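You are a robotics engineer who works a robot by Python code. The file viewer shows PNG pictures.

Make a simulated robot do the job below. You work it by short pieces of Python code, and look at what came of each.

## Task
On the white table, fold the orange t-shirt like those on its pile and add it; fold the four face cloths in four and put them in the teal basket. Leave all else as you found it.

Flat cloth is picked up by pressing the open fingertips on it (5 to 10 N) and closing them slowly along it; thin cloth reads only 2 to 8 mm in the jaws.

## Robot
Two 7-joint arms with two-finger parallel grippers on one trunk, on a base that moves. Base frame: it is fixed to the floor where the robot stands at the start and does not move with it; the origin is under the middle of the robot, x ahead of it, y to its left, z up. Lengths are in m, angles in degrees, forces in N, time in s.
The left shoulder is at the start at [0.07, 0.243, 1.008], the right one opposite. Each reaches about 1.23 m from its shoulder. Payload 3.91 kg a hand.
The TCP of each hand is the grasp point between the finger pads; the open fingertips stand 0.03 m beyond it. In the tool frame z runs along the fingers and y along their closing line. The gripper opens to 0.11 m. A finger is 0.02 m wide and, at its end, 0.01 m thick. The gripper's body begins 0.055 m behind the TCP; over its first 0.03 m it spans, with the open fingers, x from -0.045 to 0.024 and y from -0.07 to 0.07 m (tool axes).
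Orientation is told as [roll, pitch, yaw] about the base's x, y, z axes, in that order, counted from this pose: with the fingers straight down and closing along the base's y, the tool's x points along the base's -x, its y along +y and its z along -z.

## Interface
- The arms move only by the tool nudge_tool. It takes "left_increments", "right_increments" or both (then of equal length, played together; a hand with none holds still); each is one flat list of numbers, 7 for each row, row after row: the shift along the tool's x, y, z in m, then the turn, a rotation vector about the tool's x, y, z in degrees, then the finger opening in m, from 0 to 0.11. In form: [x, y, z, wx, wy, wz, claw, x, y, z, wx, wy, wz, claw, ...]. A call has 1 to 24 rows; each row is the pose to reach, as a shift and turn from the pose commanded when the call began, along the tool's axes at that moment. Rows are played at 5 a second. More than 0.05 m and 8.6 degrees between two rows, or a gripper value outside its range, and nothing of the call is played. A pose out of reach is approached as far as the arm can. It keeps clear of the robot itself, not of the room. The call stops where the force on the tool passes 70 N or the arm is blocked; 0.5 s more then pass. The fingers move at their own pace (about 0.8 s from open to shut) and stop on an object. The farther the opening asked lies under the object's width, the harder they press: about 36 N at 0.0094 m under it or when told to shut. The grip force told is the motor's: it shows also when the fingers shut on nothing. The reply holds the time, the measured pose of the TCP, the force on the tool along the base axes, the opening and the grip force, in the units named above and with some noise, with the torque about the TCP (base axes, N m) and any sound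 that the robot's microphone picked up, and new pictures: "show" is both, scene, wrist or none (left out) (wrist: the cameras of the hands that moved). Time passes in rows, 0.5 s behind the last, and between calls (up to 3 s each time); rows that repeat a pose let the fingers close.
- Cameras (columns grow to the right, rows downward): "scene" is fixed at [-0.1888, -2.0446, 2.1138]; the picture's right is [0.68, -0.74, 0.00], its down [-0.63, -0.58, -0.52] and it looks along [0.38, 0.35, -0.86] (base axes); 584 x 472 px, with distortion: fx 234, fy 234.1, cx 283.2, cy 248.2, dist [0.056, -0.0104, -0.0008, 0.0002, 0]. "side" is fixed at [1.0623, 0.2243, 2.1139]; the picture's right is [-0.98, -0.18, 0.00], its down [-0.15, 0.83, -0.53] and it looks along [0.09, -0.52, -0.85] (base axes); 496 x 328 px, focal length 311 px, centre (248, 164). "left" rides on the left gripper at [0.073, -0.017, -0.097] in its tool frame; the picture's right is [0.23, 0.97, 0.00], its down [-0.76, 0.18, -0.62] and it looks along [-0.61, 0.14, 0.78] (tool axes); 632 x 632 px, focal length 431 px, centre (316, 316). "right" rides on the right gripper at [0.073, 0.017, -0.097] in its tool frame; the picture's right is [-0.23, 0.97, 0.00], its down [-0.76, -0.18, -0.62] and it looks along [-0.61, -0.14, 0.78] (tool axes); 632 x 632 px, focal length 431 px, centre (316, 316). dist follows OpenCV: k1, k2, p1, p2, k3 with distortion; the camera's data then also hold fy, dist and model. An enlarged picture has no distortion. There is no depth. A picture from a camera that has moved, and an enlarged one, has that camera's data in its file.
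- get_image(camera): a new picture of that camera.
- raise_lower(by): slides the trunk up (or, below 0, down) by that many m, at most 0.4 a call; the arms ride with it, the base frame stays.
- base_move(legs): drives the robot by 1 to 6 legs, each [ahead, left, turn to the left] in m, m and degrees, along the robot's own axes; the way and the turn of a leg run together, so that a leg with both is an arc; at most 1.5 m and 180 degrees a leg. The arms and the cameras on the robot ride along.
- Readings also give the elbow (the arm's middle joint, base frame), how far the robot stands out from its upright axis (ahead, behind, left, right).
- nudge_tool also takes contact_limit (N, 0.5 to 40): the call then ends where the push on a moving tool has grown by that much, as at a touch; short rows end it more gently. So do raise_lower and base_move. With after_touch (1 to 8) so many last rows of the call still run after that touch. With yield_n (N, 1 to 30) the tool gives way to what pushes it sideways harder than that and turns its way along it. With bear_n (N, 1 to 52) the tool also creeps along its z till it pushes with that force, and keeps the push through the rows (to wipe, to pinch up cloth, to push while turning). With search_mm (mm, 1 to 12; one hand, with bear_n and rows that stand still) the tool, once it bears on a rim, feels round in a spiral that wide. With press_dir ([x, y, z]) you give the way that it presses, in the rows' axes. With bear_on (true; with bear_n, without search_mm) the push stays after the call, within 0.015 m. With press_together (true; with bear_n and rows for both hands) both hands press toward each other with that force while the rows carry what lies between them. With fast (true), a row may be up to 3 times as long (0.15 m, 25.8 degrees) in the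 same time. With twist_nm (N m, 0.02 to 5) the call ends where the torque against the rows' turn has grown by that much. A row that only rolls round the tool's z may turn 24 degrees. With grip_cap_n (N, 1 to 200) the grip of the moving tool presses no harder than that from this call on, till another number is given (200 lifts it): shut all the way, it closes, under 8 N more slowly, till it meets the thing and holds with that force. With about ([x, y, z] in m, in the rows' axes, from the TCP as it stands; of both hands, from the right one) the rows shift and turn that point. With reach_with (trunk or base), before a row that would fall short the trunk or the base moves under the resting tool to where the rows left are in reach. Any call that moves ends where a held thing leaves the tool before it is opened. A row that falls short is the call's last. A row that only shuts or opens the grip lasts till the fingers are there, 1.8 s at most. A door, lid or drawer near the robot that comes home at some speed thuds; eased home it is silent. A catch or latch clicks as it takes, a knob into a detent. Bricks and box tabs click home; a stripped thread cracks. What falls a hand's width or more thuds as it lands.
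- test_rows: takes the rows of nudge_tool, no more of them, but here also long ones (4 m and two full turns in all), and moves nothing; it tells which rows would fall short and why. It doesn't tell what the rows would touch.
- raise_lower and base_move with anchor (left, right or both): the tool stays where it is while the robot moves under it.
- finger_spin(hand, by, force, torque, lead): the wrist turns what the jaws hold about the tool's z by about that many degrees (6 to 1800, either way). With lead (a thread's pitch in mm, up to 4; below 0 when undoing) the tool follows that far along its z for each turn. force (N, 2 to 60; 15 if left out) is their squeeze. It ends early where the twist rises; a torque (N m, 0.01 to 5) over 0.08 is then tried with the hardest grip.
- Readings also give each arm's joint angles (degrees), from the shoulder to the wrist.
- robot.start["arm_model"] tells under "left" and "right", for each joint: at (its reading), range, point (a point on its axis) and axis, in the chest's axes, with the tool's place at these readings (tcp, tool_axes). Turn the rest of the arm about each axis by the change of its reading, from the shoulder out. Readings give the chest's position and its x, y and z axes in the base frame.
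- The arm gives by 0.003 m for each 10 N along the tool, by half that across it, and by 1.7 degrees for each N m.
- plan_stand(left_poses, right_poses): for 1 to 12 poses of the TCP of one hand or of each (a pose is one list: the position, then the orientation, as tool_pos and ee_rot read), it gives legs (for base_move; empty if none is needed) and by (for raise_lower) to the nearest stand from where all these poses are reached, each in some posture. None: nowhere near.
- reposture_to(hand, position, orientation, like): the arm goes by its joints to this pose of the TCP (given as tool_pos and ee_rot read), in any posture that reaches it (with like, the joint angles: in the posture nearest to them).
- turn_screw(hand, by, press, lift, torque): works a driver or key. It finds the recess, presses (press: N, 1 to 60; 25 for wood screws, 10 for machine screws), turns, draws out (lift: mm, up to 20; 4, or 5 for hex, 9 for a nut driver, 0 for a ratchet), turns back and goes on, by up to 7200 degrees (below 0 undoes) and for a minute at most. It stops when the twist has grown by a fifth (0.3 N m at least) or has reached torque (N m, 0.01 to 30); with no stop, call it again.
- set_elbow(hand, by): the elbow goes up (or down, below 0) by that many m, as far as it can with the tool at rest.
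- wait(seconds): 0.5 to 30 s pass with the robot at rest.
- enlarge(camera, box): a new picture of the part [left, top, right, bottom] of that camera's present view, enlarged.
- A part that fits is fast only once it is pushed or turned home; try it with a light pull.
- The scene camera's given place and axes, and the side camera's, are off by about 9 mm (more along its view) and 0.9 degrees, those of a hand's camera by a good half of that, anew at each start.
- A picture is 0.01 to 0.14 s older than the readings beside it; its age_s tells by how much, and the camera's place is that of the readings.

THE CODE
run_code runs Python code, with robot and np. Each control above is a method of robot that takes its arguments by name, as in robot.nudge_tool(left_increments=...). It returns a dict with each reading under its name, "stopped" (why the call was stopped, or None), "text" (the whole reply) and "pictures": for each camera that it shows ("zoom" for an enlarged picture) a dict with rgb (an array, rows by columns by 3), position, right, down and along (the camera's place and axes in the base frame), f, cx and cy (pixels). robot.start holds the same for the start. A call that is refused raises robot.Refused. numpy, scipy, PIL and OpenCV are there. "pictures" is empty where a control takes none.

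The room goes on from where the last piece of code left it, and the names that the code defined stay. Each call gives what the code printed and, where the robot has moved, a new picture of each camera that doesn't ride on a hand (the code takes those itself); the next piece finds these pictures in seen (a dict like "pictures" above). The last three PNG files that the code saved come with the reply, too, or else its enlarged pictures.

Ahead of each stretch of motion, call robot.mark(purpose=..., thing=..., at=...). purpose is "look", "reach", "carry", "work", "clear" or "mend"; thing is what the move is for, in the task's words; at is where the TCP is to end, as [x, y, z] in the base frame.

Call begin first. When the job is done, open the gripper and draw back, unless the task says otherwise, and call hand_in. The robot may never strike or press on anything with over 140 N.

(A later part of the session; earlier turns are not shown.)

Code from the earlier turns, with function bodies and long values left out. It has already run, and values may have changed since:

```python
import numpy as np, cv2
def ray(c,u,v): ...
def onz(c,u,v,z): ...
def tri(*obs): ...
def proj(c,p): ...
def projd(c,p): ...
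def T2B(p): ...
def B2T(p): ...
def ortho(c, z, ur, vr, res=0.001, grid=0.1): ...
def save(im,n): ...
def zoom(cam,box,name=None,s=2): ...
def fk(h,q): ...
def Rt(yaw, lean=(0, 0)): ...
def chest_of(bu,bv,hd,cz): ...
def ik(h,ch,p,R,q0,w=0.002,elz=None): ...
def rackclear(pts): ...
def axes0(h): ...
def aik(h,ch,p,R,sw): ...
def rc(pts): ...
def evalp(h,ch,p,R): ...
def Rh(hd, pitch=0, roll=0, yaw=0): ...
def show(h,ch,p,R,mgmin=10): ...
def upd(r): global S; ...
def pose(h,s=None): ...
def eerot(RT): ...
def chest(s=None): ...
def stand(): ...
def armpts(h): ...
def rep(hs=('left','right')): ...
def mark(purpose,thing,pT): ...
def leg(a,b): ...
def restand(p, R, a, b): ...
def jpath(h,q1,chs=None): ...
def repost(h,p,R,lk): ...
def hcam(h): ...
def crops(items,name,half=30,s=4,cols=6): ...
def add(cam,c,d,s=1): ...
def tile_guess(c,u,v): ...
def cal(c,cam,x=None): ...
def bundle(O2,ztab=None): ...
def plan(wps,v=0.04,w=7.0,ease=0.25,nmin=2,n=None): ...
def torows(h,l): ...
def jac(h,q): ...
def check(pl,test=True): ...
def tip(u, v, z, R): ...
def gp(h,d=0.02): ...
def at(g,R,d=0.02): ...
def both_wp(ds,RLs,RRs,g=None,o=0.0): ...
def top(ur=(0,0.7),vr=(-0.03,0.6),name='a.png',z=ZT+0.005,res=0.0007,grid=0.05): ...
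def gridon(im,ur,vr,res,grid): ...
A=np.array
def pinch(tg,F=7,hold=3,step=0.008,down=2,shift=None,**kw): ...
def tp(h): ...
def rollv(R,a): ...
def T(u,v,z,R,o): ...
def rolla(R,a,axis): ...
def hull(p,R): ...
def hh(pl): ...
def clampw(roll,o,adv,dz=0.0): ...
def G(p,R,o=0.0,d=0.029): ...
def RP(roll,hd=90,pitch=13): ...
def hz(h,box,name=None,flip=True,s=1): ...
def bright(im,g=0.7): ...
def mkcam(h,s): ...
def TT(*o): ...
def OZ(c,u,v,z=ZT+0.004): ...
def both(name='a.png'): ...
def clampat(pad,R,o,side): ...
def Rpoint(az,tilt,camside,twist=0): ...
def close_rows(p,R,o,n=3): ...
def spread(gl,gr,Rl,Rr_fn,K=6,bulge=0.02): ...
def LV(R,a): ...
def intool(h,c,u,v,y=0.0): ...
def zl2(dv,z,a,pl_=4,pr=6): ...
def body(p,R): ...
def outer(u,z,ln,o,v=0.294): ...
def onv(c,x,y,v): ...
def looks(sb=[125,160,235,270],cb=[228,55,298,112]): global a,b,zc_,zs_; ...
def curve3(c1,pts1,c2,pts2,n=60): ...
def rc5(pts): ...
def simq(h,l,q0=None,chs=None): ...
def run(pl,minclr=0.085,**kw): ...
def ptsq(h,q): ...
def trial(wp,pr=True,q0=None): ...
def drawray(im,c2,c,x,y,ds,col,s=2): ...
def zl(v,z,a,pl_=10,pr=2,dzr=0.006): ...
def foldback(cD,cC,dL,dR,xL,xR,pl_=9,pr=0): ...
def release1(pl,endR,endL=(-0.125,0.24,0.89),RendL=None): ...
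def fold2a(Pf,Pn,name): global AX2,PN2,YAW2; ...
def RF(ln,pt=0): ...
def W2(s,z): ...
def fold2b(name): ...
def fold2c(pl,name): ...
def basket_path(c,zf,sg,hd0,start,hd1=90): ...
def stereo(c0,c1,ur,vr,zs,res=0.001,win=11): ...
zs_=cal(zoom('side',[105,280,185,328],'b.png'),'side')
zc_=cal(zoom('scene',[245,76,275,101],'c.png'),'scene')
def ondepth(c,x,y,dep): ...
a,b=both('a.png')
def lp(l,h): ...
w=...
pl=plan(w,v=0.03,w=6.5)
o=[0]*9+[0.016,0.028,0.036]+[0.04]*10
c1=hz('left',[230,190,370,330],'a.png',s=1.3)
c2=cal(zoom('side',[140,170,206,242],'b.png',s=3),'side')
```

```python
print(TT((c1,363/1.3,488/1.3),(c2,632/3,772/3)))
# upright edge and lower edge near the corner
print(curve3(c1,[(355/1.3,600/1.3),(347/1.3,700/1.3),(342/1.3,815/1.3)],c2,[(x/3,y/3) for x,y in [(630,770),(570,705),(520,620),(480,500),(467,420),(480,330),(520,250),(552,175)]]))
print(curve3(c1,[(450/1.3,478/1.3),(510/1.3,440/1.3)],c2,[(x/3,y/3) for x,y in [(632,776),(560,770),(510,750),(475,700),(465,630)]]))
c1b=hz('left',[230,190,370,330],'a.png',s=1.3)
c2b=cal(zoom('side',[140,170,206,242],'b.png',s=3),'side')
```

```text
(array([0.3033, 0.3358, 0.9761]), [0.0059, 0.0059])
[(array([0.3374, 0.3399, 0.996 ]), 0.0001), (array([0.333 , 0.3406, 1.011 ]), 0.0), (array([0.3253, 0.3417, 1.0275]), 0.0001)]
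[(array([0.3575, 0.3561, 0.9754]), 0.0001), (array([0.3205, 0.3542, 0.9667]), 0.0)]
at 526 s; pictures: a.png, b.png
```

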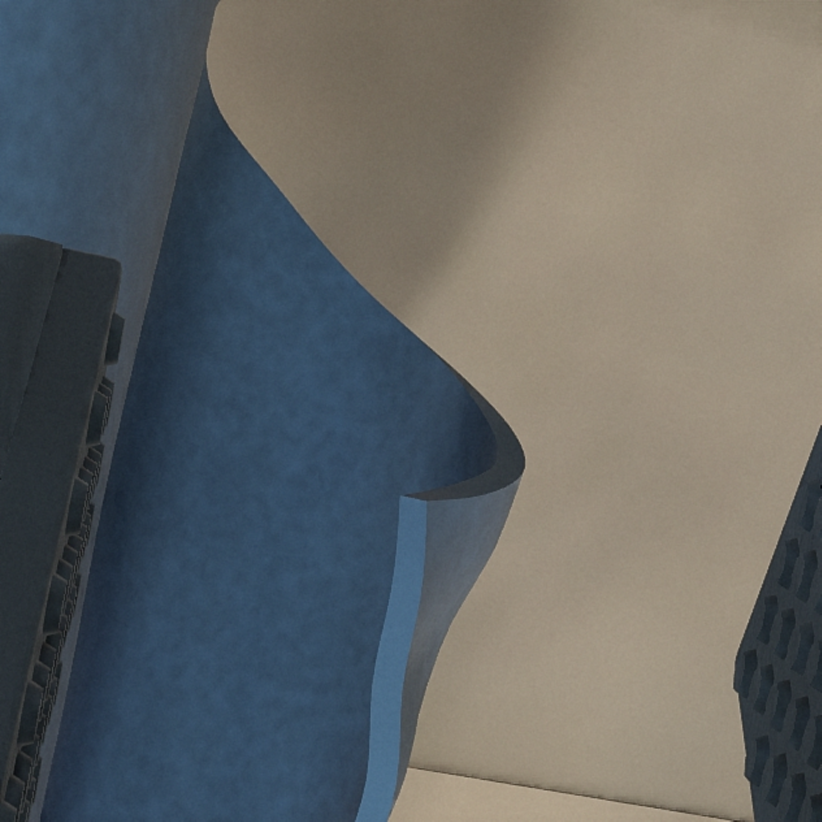

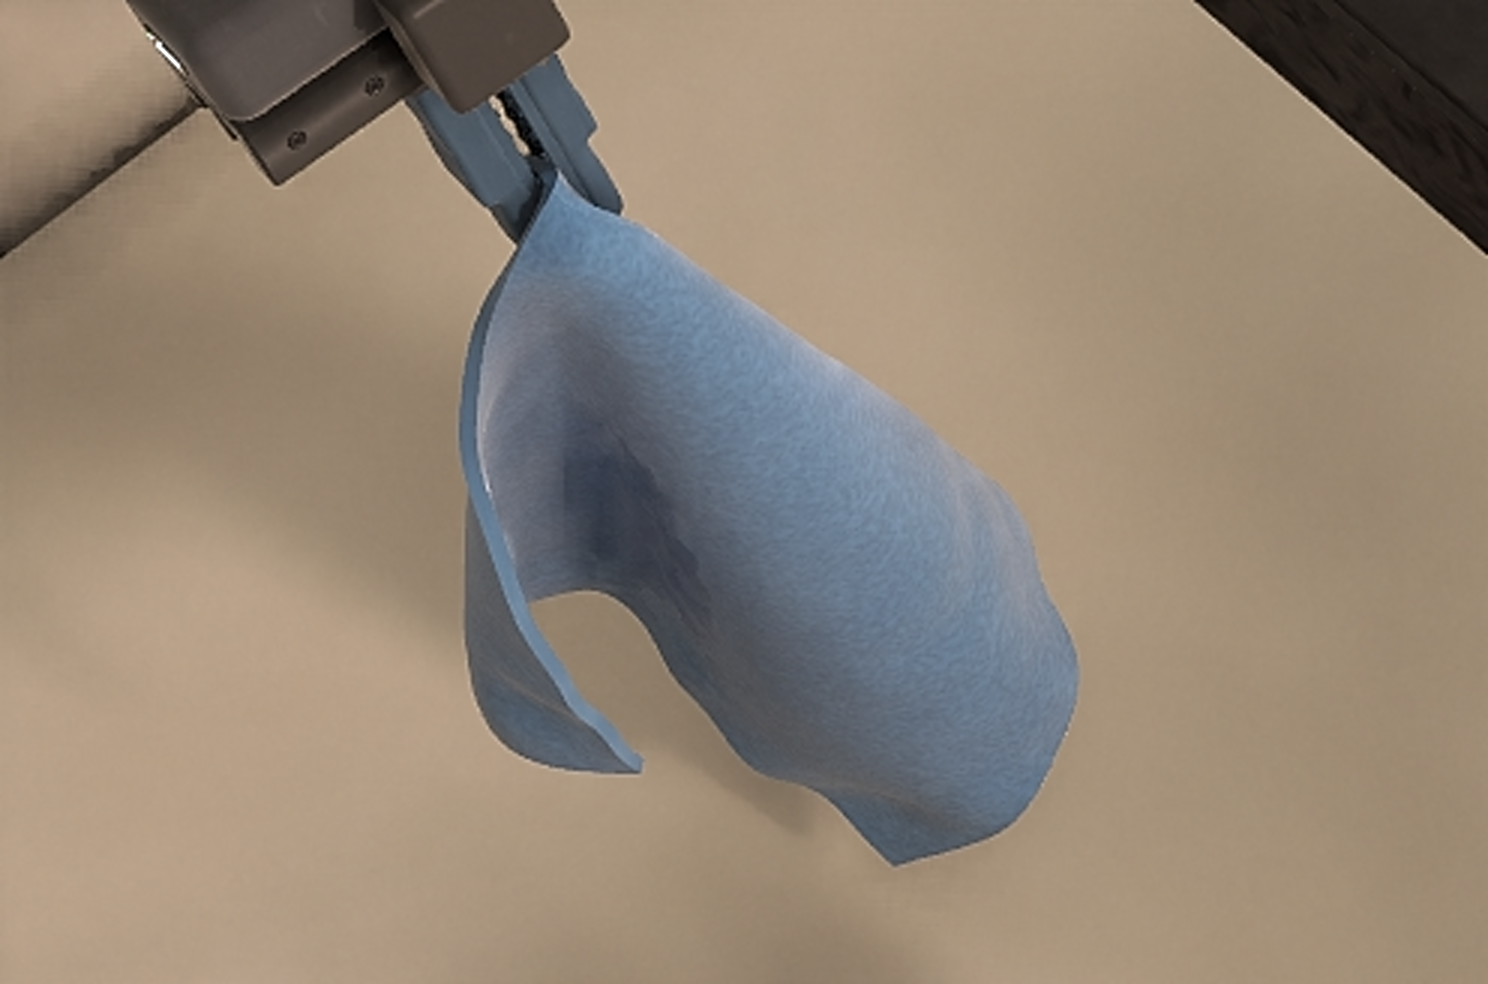

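```python
print(TT((c1b,413/1.3,497/1.3),(c2b,640/3,765/3)))
E2=[(x/3,y/3) for x,y in [(638,763),(575,705),(520,615),(480,500),(467,420),(480,330),(520,250),(552,175)]]
print(curve3(c1b,[(403/1.3,600/1.3),(387/1.3,700/1.3),(374/1.3,815/1.3)],c2b,E2))
print(curve3(c1b,[(470/1.3,488/1.3),(511/1.3,460/1.3)],c2b,[(x/3,y/3) for x,y in [(640,772),(560,770),(510,750),(475,700),(465,630)]]))
a,b=both('a.png'); c1c=hz('left',[230,190,370,330],'b.png',s=1.3); c2c=cal(zoom('side',[140,170,206,242],'c.png',s=3),'side')
```

```text
(array([0.3017, 0.3377, 0.9767]), [0.001, 0.001])
[(array([0.3134, 0.3413, 0.9924]), 0.0), (array([0.3159, 0.3426, 1.0077]), 0.0), (array([0.3118, 0.3432, 1.0243]), 0.0001)]
[(array([0.3078, 0.3462, 0.9743]), 0.0), (array([0.3196, 0.3547, 0.9696]), 0.0)]
at 526 s; pictures: a.png, b.png, c.png
```

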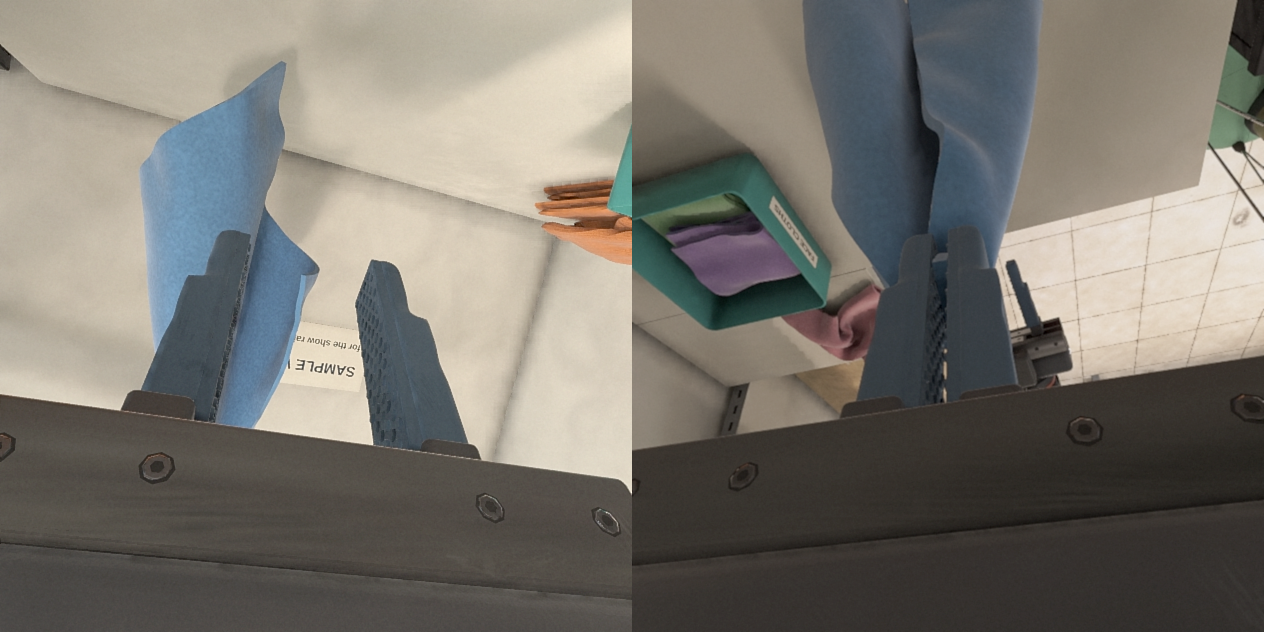

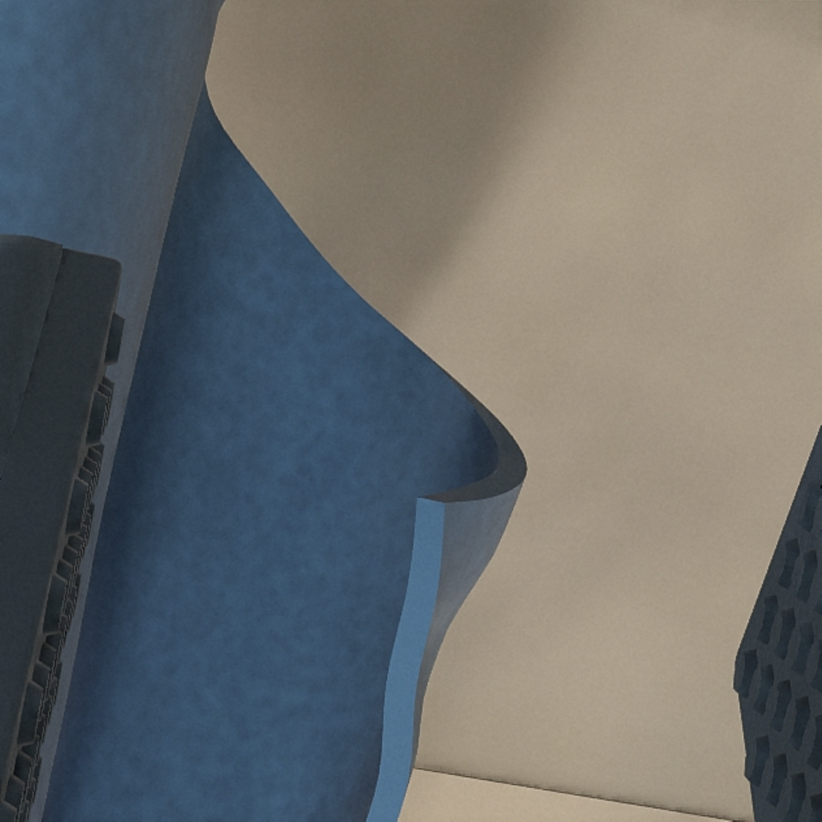

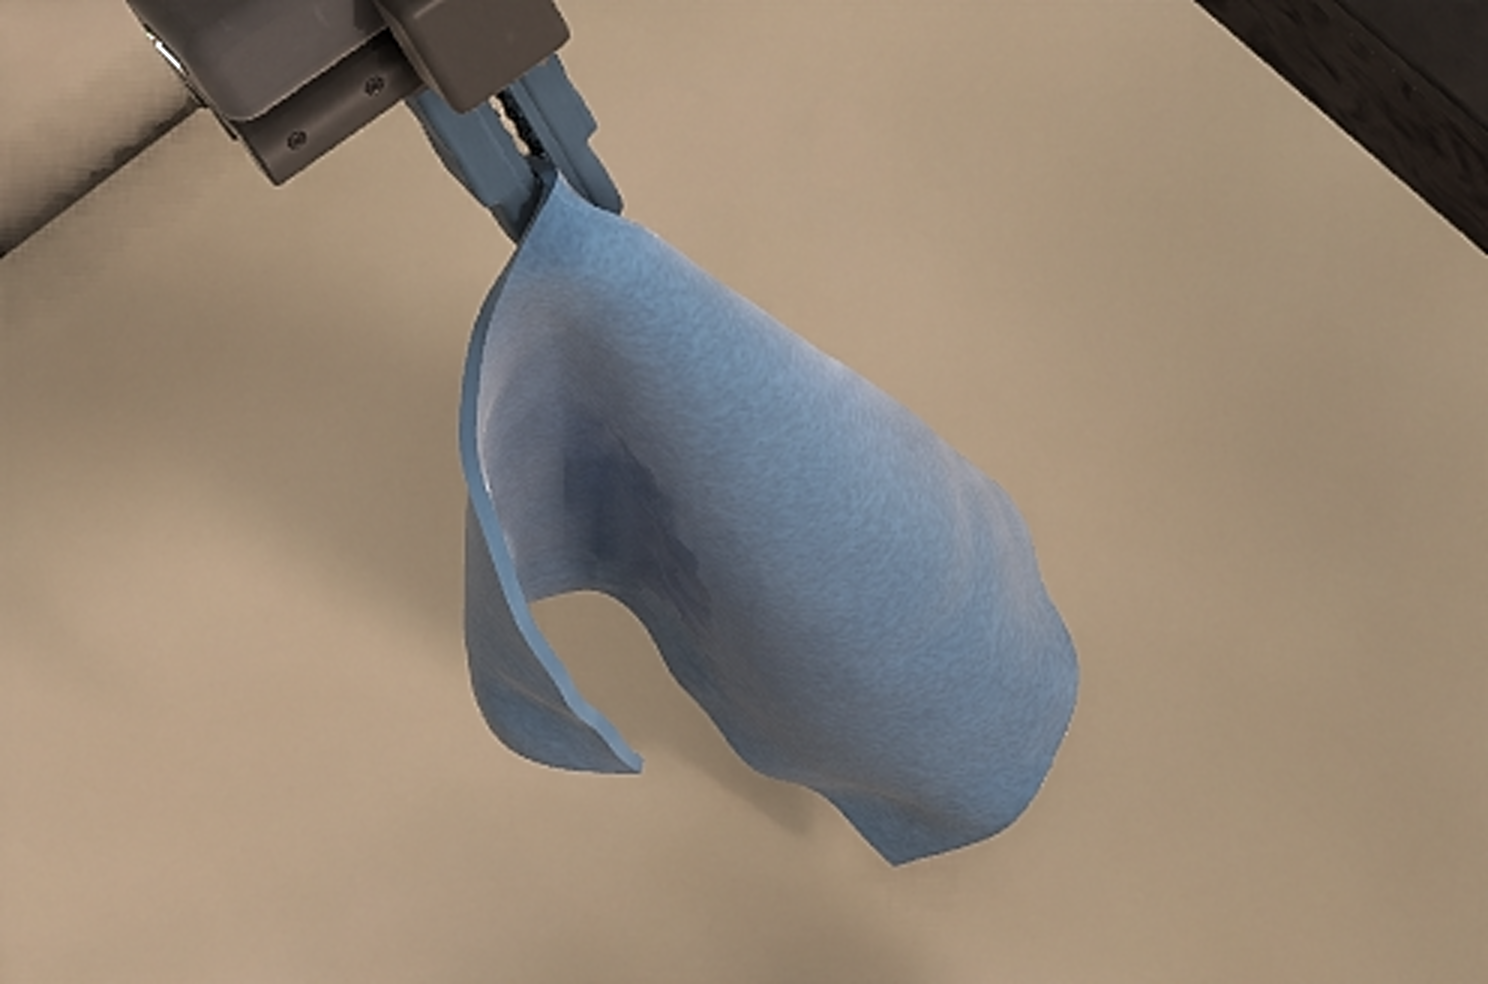

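```python
N=TT((c1c,430/1.3,499/1.3),(c2c,640/3,765/3))[0]; print(N)
Rl=Rh(21,71)
def tgt(N,R,x=0.012,y=0.0,z=0.005): return A(N)-R@A([x,y,z])
pp=tgt(N,Rl,0.012,-0.004,0.058)
pl=plan({'left':[(pp,Rl,0.03)]},v=0.035); check(pl); print(hh(pl))
```

```text
[0.3013 0.3389 0.9767]
left 7 rows; qend [ 33.  34. -51. 102.  17. -30.  31.] margin [ 99.  57.  82.  30. 125.  85. 141.] err 0.000 el end [-0.41  0.18  1.03] el zmin 1.03 umax -0.41 clr 0.21
every row is in reach
[0.279 0.253 0.223 0.195 0.168 0.146 0.135]
at 526 s; pictures: scene, side
```

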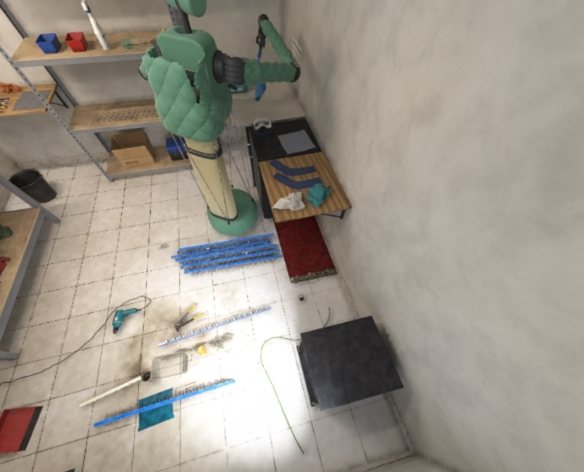

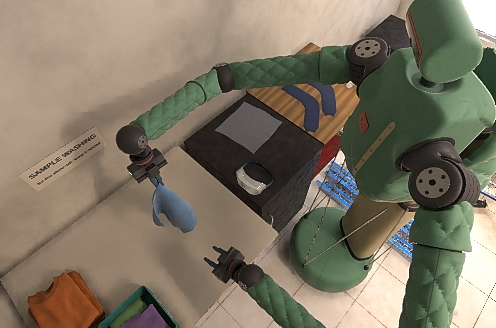

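```python
mark('reach','blue face cloth',tgt(N,Rl,0.012,-0.004,0.005)); run(pl); rep(['left'])
a,b=both('a.png'); c1=hz('left',[210,140,410,340],'b.png',s=1.3); c2=cal(zoom('side',[140,185,206,257],'c.png',s=3),'side')
```

```text
left p [0.2521 0.3243 1.0075] z [ 0.88  0.34 -0.33] y [-0.36  0.93  0.  ] open 0.031 grip 0.0 F [ 0.4  1.9 -0.5] q [ 33.  34. -52. 104.  16. -31.  32.] el [-0.41  0.19  1.03] clr 0.26
t 527.5 stopped None stand [-0.177 -0.397 55.6  ] chest z 1.4081 []
at 528 s; pictures: scene, side, a.png, b.png, c.png
```

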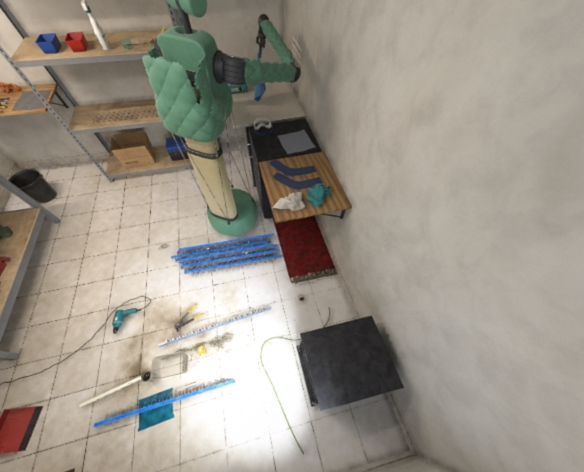

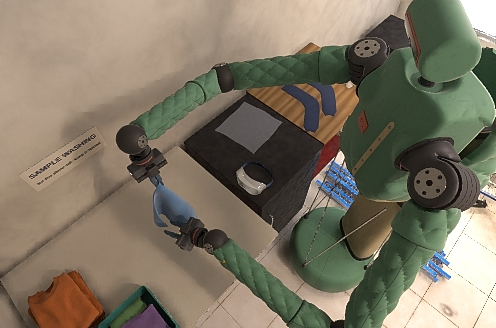

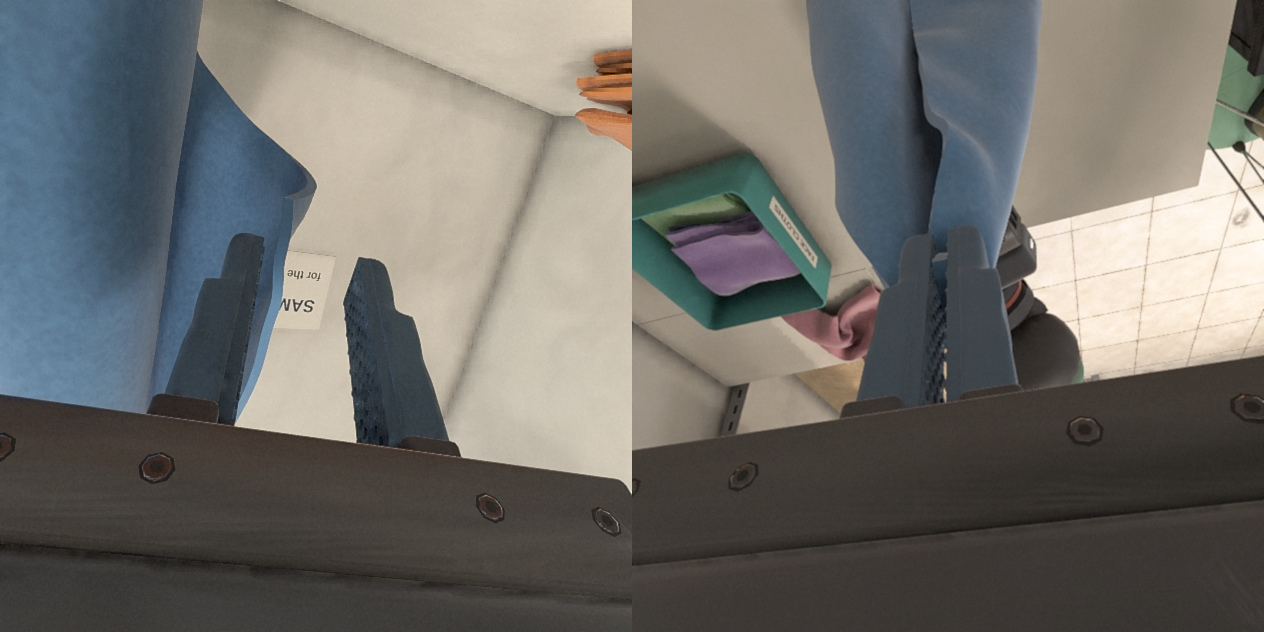

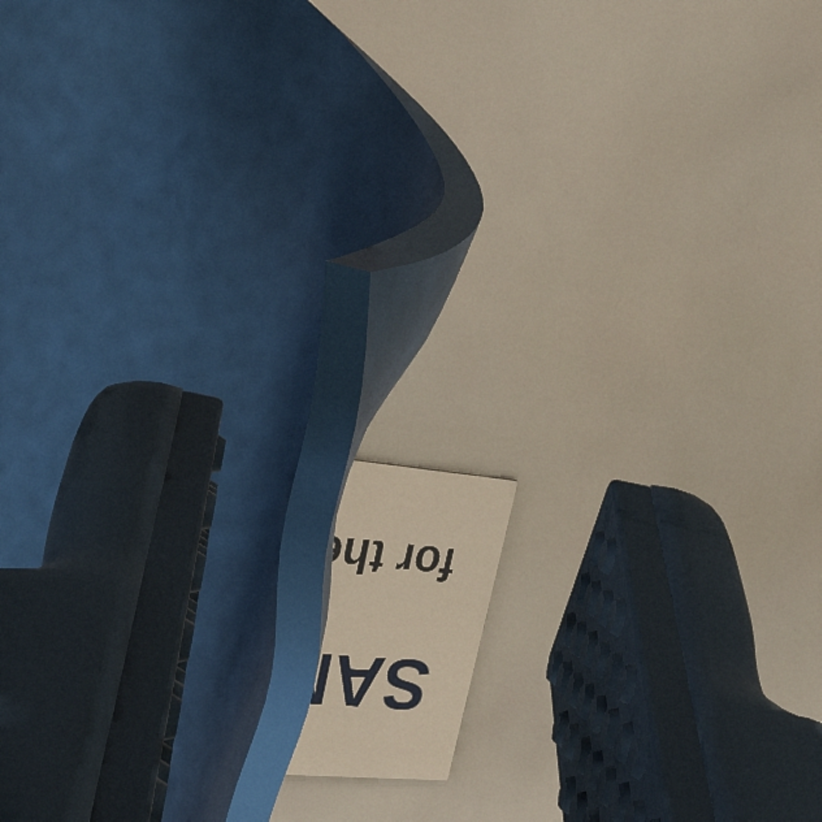

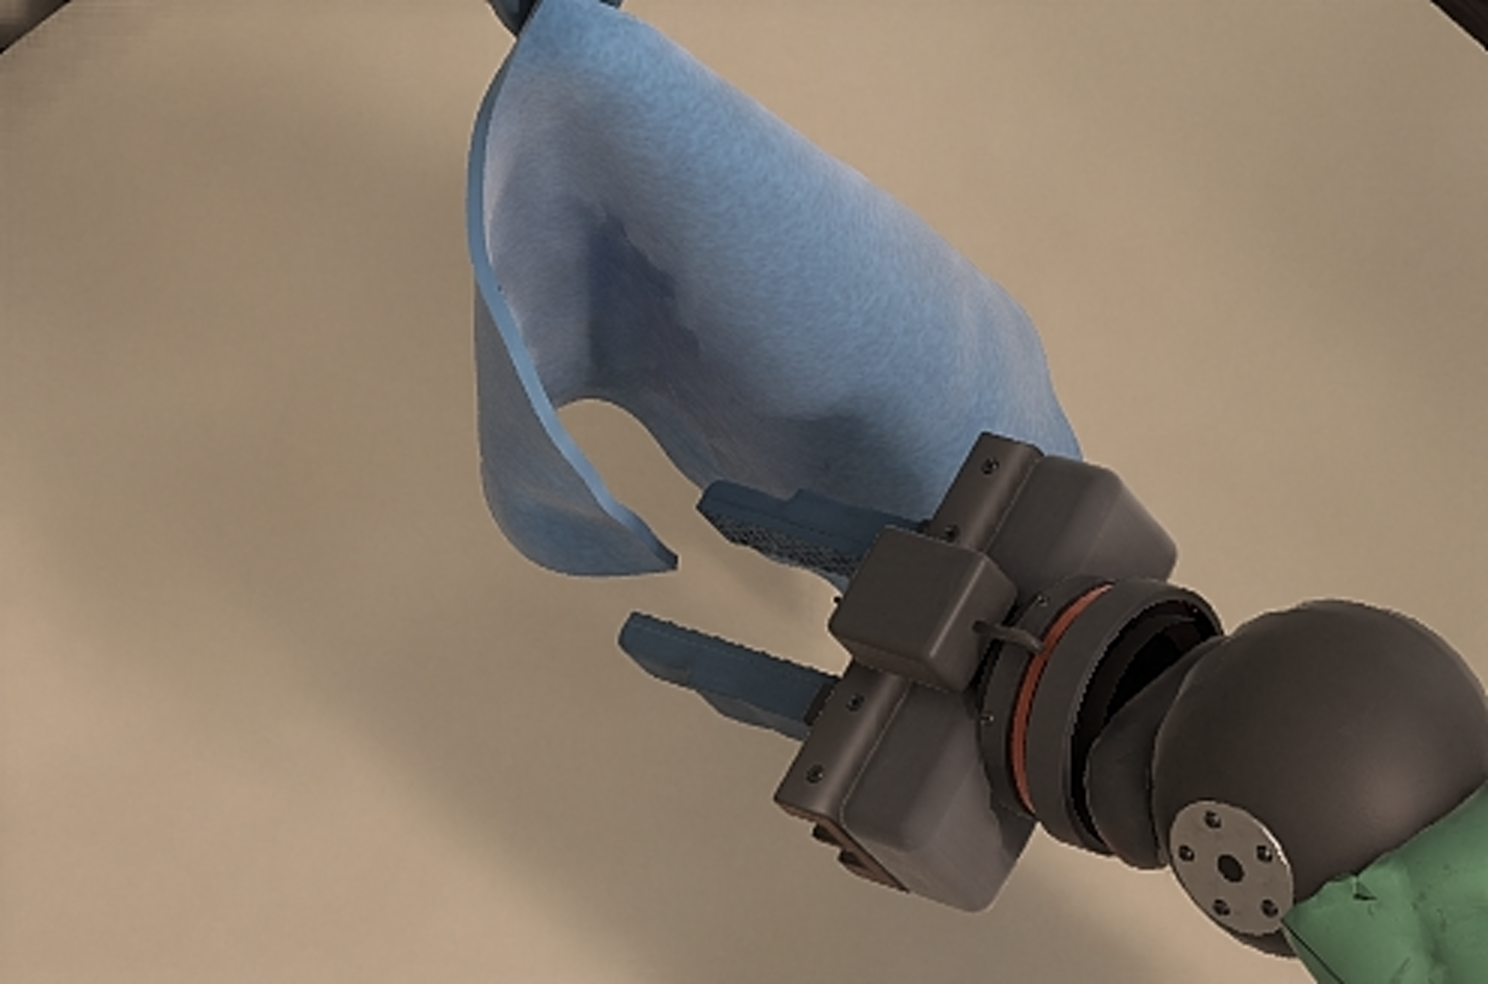

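```python
p,R=pose('left')
N2,e=TT((c1,348/1.3,266/1.3),(c2,677/3,562/3)); print(N2,e,R.T@(N2-p))
E2=[(x/3,y/3) for x,y in [(675,560),(610,505),(550,420),(490,290),(475,200),(480,120),(520,40)]]
for q_,e in curve3(c1,[(338/1.3,400/1.3),(305/1.3,560/1.3),(293/1.3,700/1.3),(252/1.3,815/1.3)],c2,E2): print(q_,R.T@(q_-p),e)
```

```text
[0.2925 0.3321 0.9782] [0.0003, 0.0003] [ 0.0143 -0.0071  0.0479]
[0.2906 0.3331 0.9894] [ 0.0042 -0.0055  0.0429] 0.0
[0.297  0.336  1.0059] [-0.0137 -0.005   0.0441] 0.0
[0.2982 0.3381 1.0205] [-0.0281 -0.0034  0.041 ] 0.0
[0.3023 0.3382 1.0348] [-0.0428 -0.0048  0.04  ] 0.0001
at 528 s; pictures: none, as the robot has not moved
```

```python
Rl=Rh(20,75); pg=tgt(N2,Rl,0.011,-0.005,0.005)
pl=plan({'left':[(pg,Rl,0.028)]},v=0.012); check(pl,False)
mark('reach','blue face cloth',pg); run(pl); rep(['left'])
a,b=both(None); c1=hz('left',[210,200,410,400],'b.png',s=1.3); c2=cal(zoom('side',[140,185,206,257],'c.png',s=3),'side')
```

```text
left 5 rows; qend [ 34.  30. -52.  96.  14. -24.  31.] margin [100.  53.  95.  42. 148.  85. 140.] err 0.000 el end [-0.37  0.18  1.02] el zmin 1.02 umax -0.37 clr 0.24
left p [0.2894 0.3361 0.9896] z [ 0.91  0.34 -0.26] y [-0.35  0.94  0.  ] open 0.0279 grip 0.0 F [ 0.5  2.  -0.7] q [ 33.  30. -51.  98.  13. -24.  31.] el [-0.38  0.17  1.02] clr 0.27
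t 530.0 stopped None stand [-0.177 -0.397 55.6  ] chest z 1.408 []
at 530 s; pictures: scene, side, b.png, c.png
```

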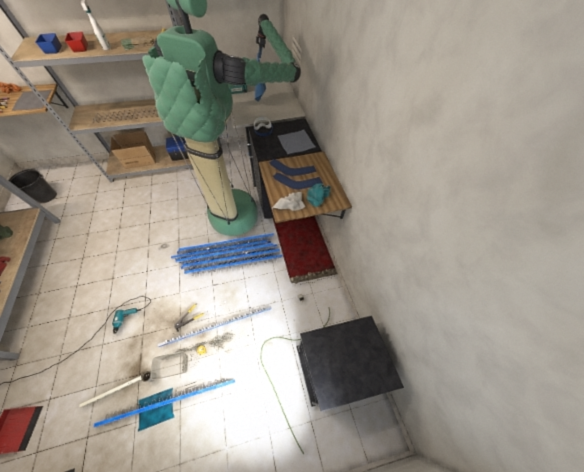

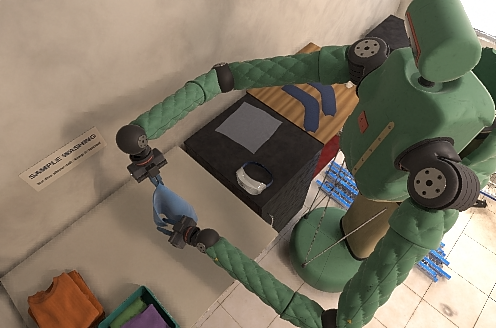

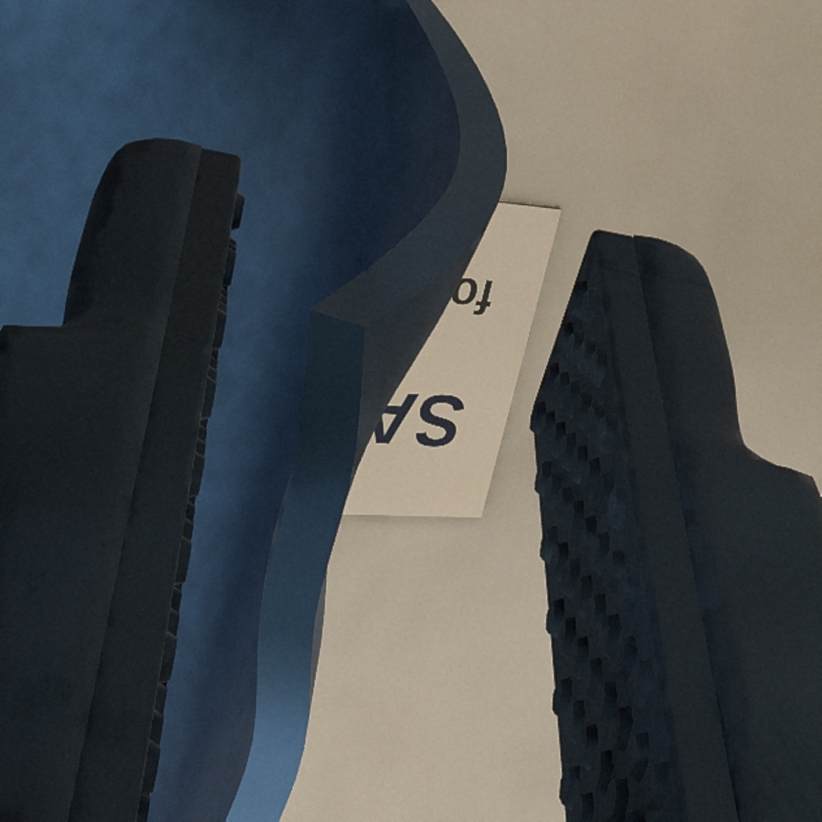

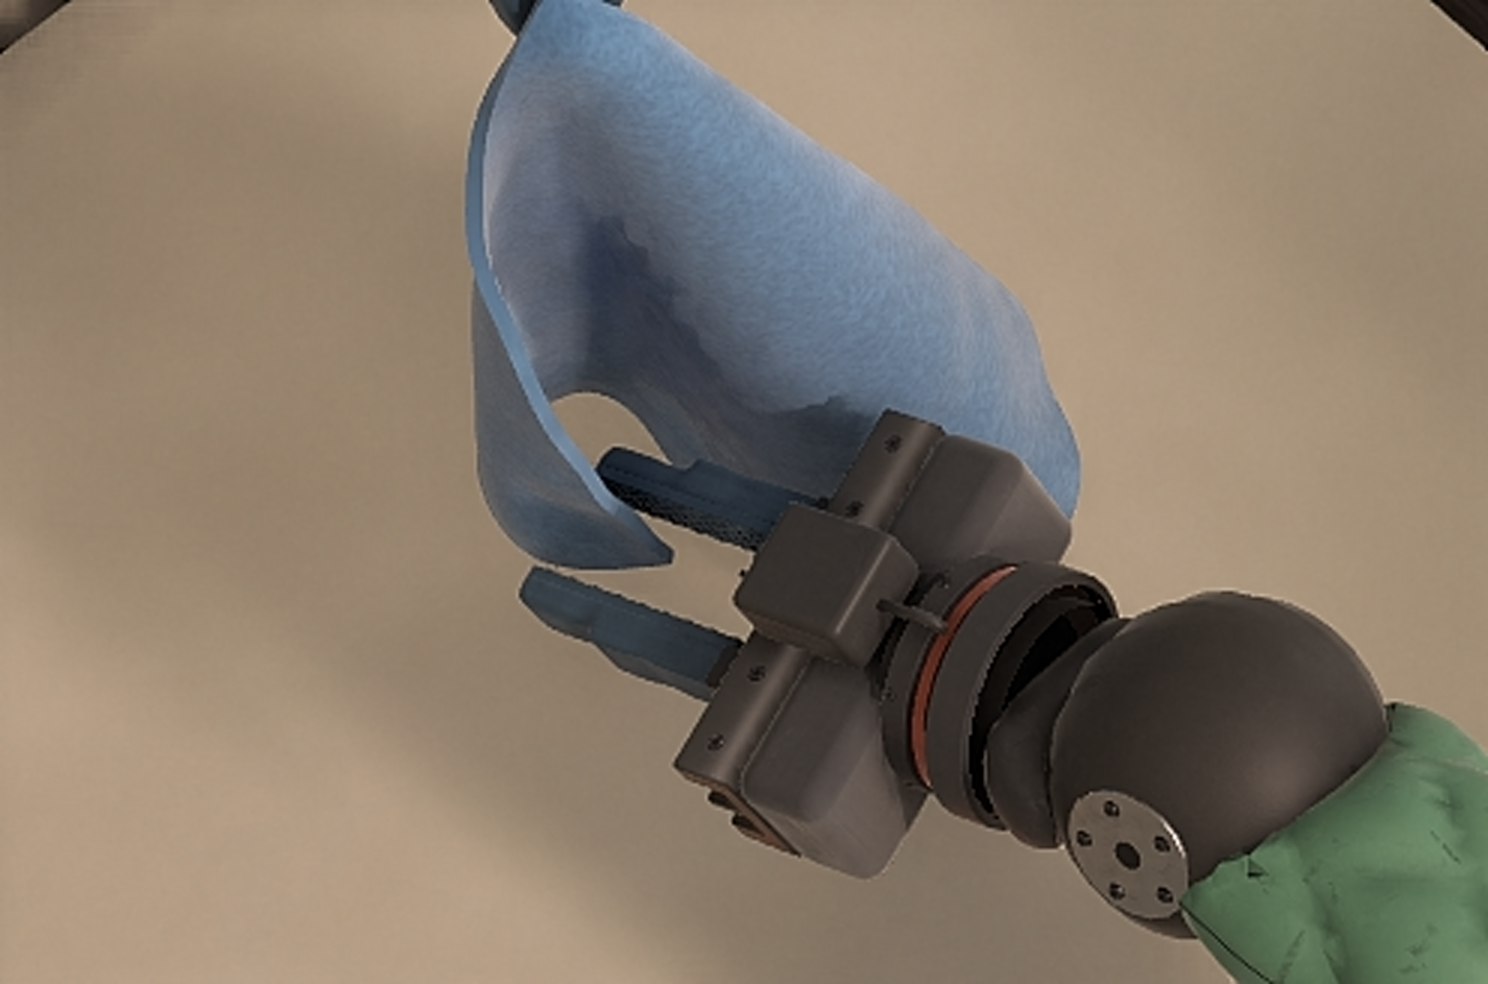

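```python
p,R=pose('left')
N3,e=TT((c1,337/1.3,318/1.3),(c2,673/3,555/3)); d=R.T@(N3-p); print(N3,e,d)
assert abs(d[0]-0.011)<0.006 and 0.0<d[2]<0.014
pg=tgt(N3,R,0.011,d[1],0.006)
run({'left':close_rows(pg,R,0.028,3)}); rep(['left'])
a,b=both('a.png'); c1=hz('left',[240,200,380,340],'b.png',s=1.3); c3=hz('right',[240,200,380,340],None)
print(intool('right',c3,398/1.3,358/1.3))
```

```text
[0.2951 0.3318 0.9778] [0.0004, 0.0004] [ 0.0104 -0.006   0.0068]
left p [0.2894 0.3367 0.9903] z [ 0.91  0.34 -0.26] y [-0.35  0.94  0.  ] open 0.0031 grip 17.2 F [ 0.5  2.1 -0.3] q [ 33.  30. -51.  98.  13. -24.  31.] el [-0.38  0.17  1.01] clr 0.27
t 536.8 stopped None stand [-0.177 -0.397 55.6  ] chest z 1.408 []
[0.0029 0.     0.0213]
at 537 s; pictures: scene, side, a.png, b.png
```

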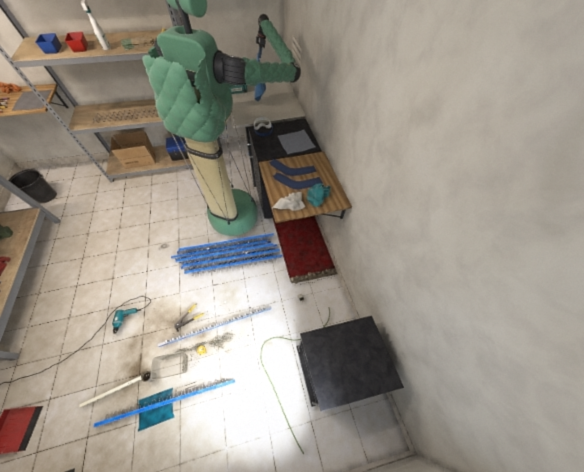

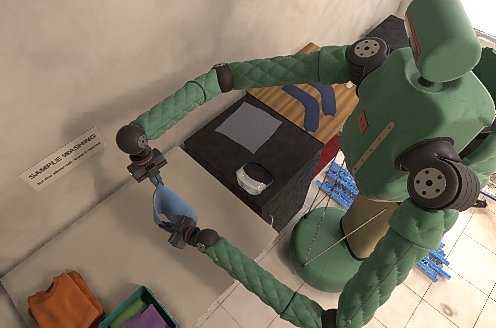

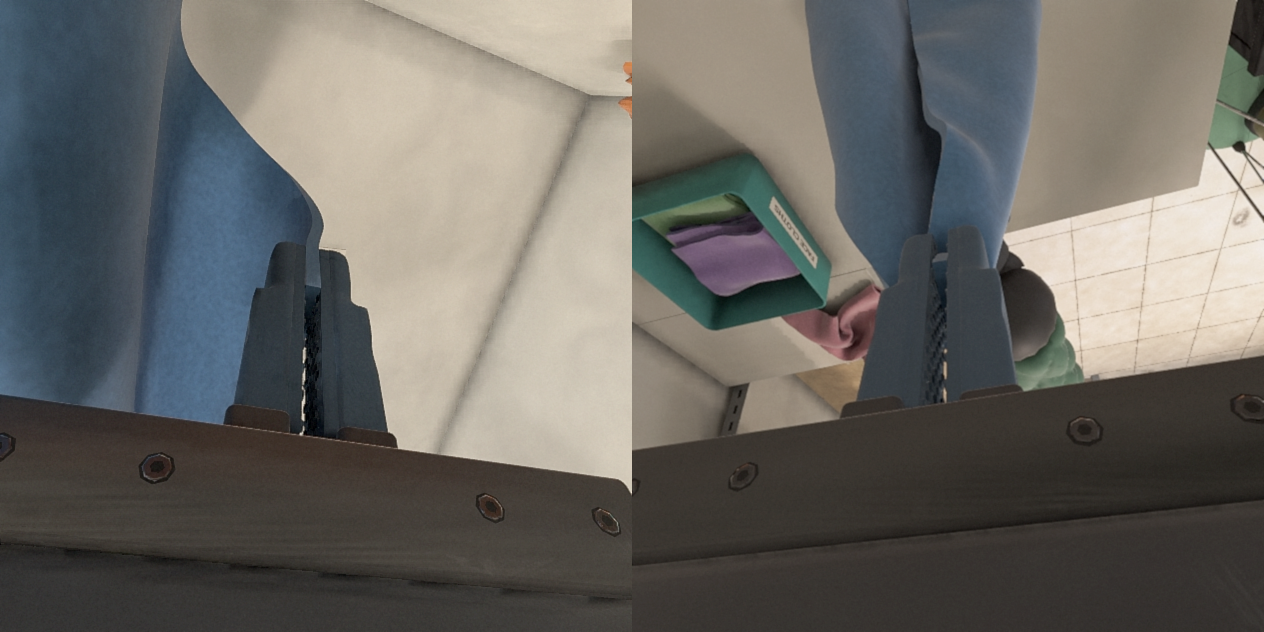

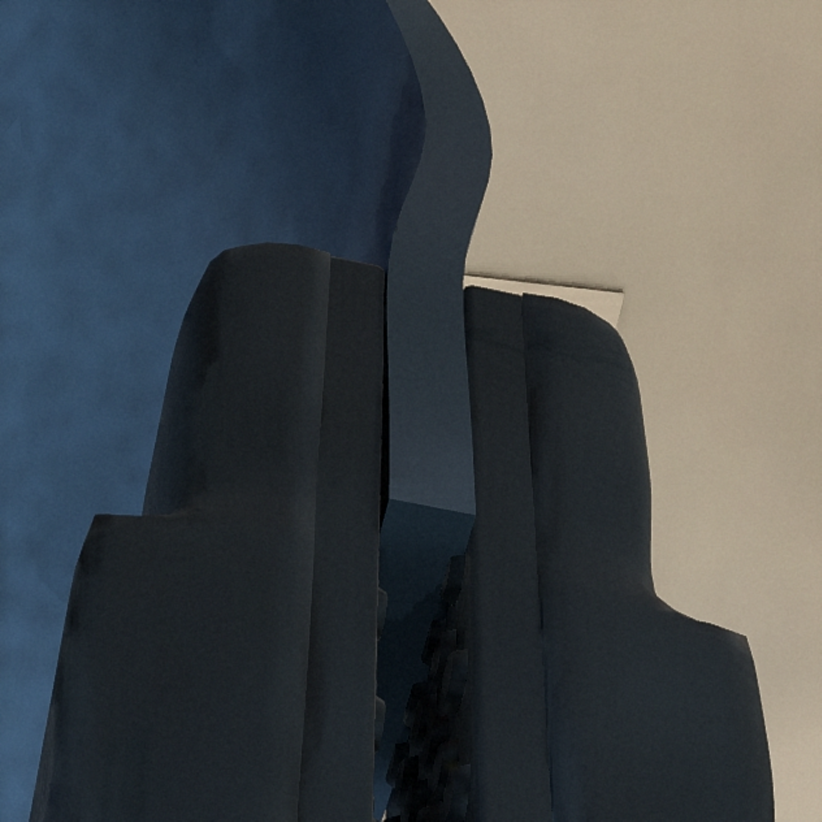

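```python
c2=cal(zoom('side',[148,172,178,192],'a.png',s=3),'side')
c4=cal(zoom('scene',[250,48,272,66],'b.png',s=2),'scene')
p,R=pose('right')
pts=[(x,y,z) for x,y,z in [(-0.01,0,0.029),(-0.01,0,0.02),(-0.01,0,0.01),(-0.01,0,0),(-0.02,0,0.01),(-0.03,0,0.01),(0.01,0,0.029)]]
print((proj(c2,T2B(p+A(pts)@R.T))*3).round()); print((proj(c4,T2B(p+A(pts)@R.T))*2).round())
```

```text
[[691. 759.]
 [644. 681.]
 [592. 593.]
 [539. 504.]
 [663. 665.]
 [736. 738.]
 [551. 617.]]
[[507. 477.]
 [512. 439.]
 [518. 395.]
 [524. 351.]
 [482. 387.]
 [445. 380.]
 [579. 493.]]
at 537 s; pictures: a.png, b.png
```

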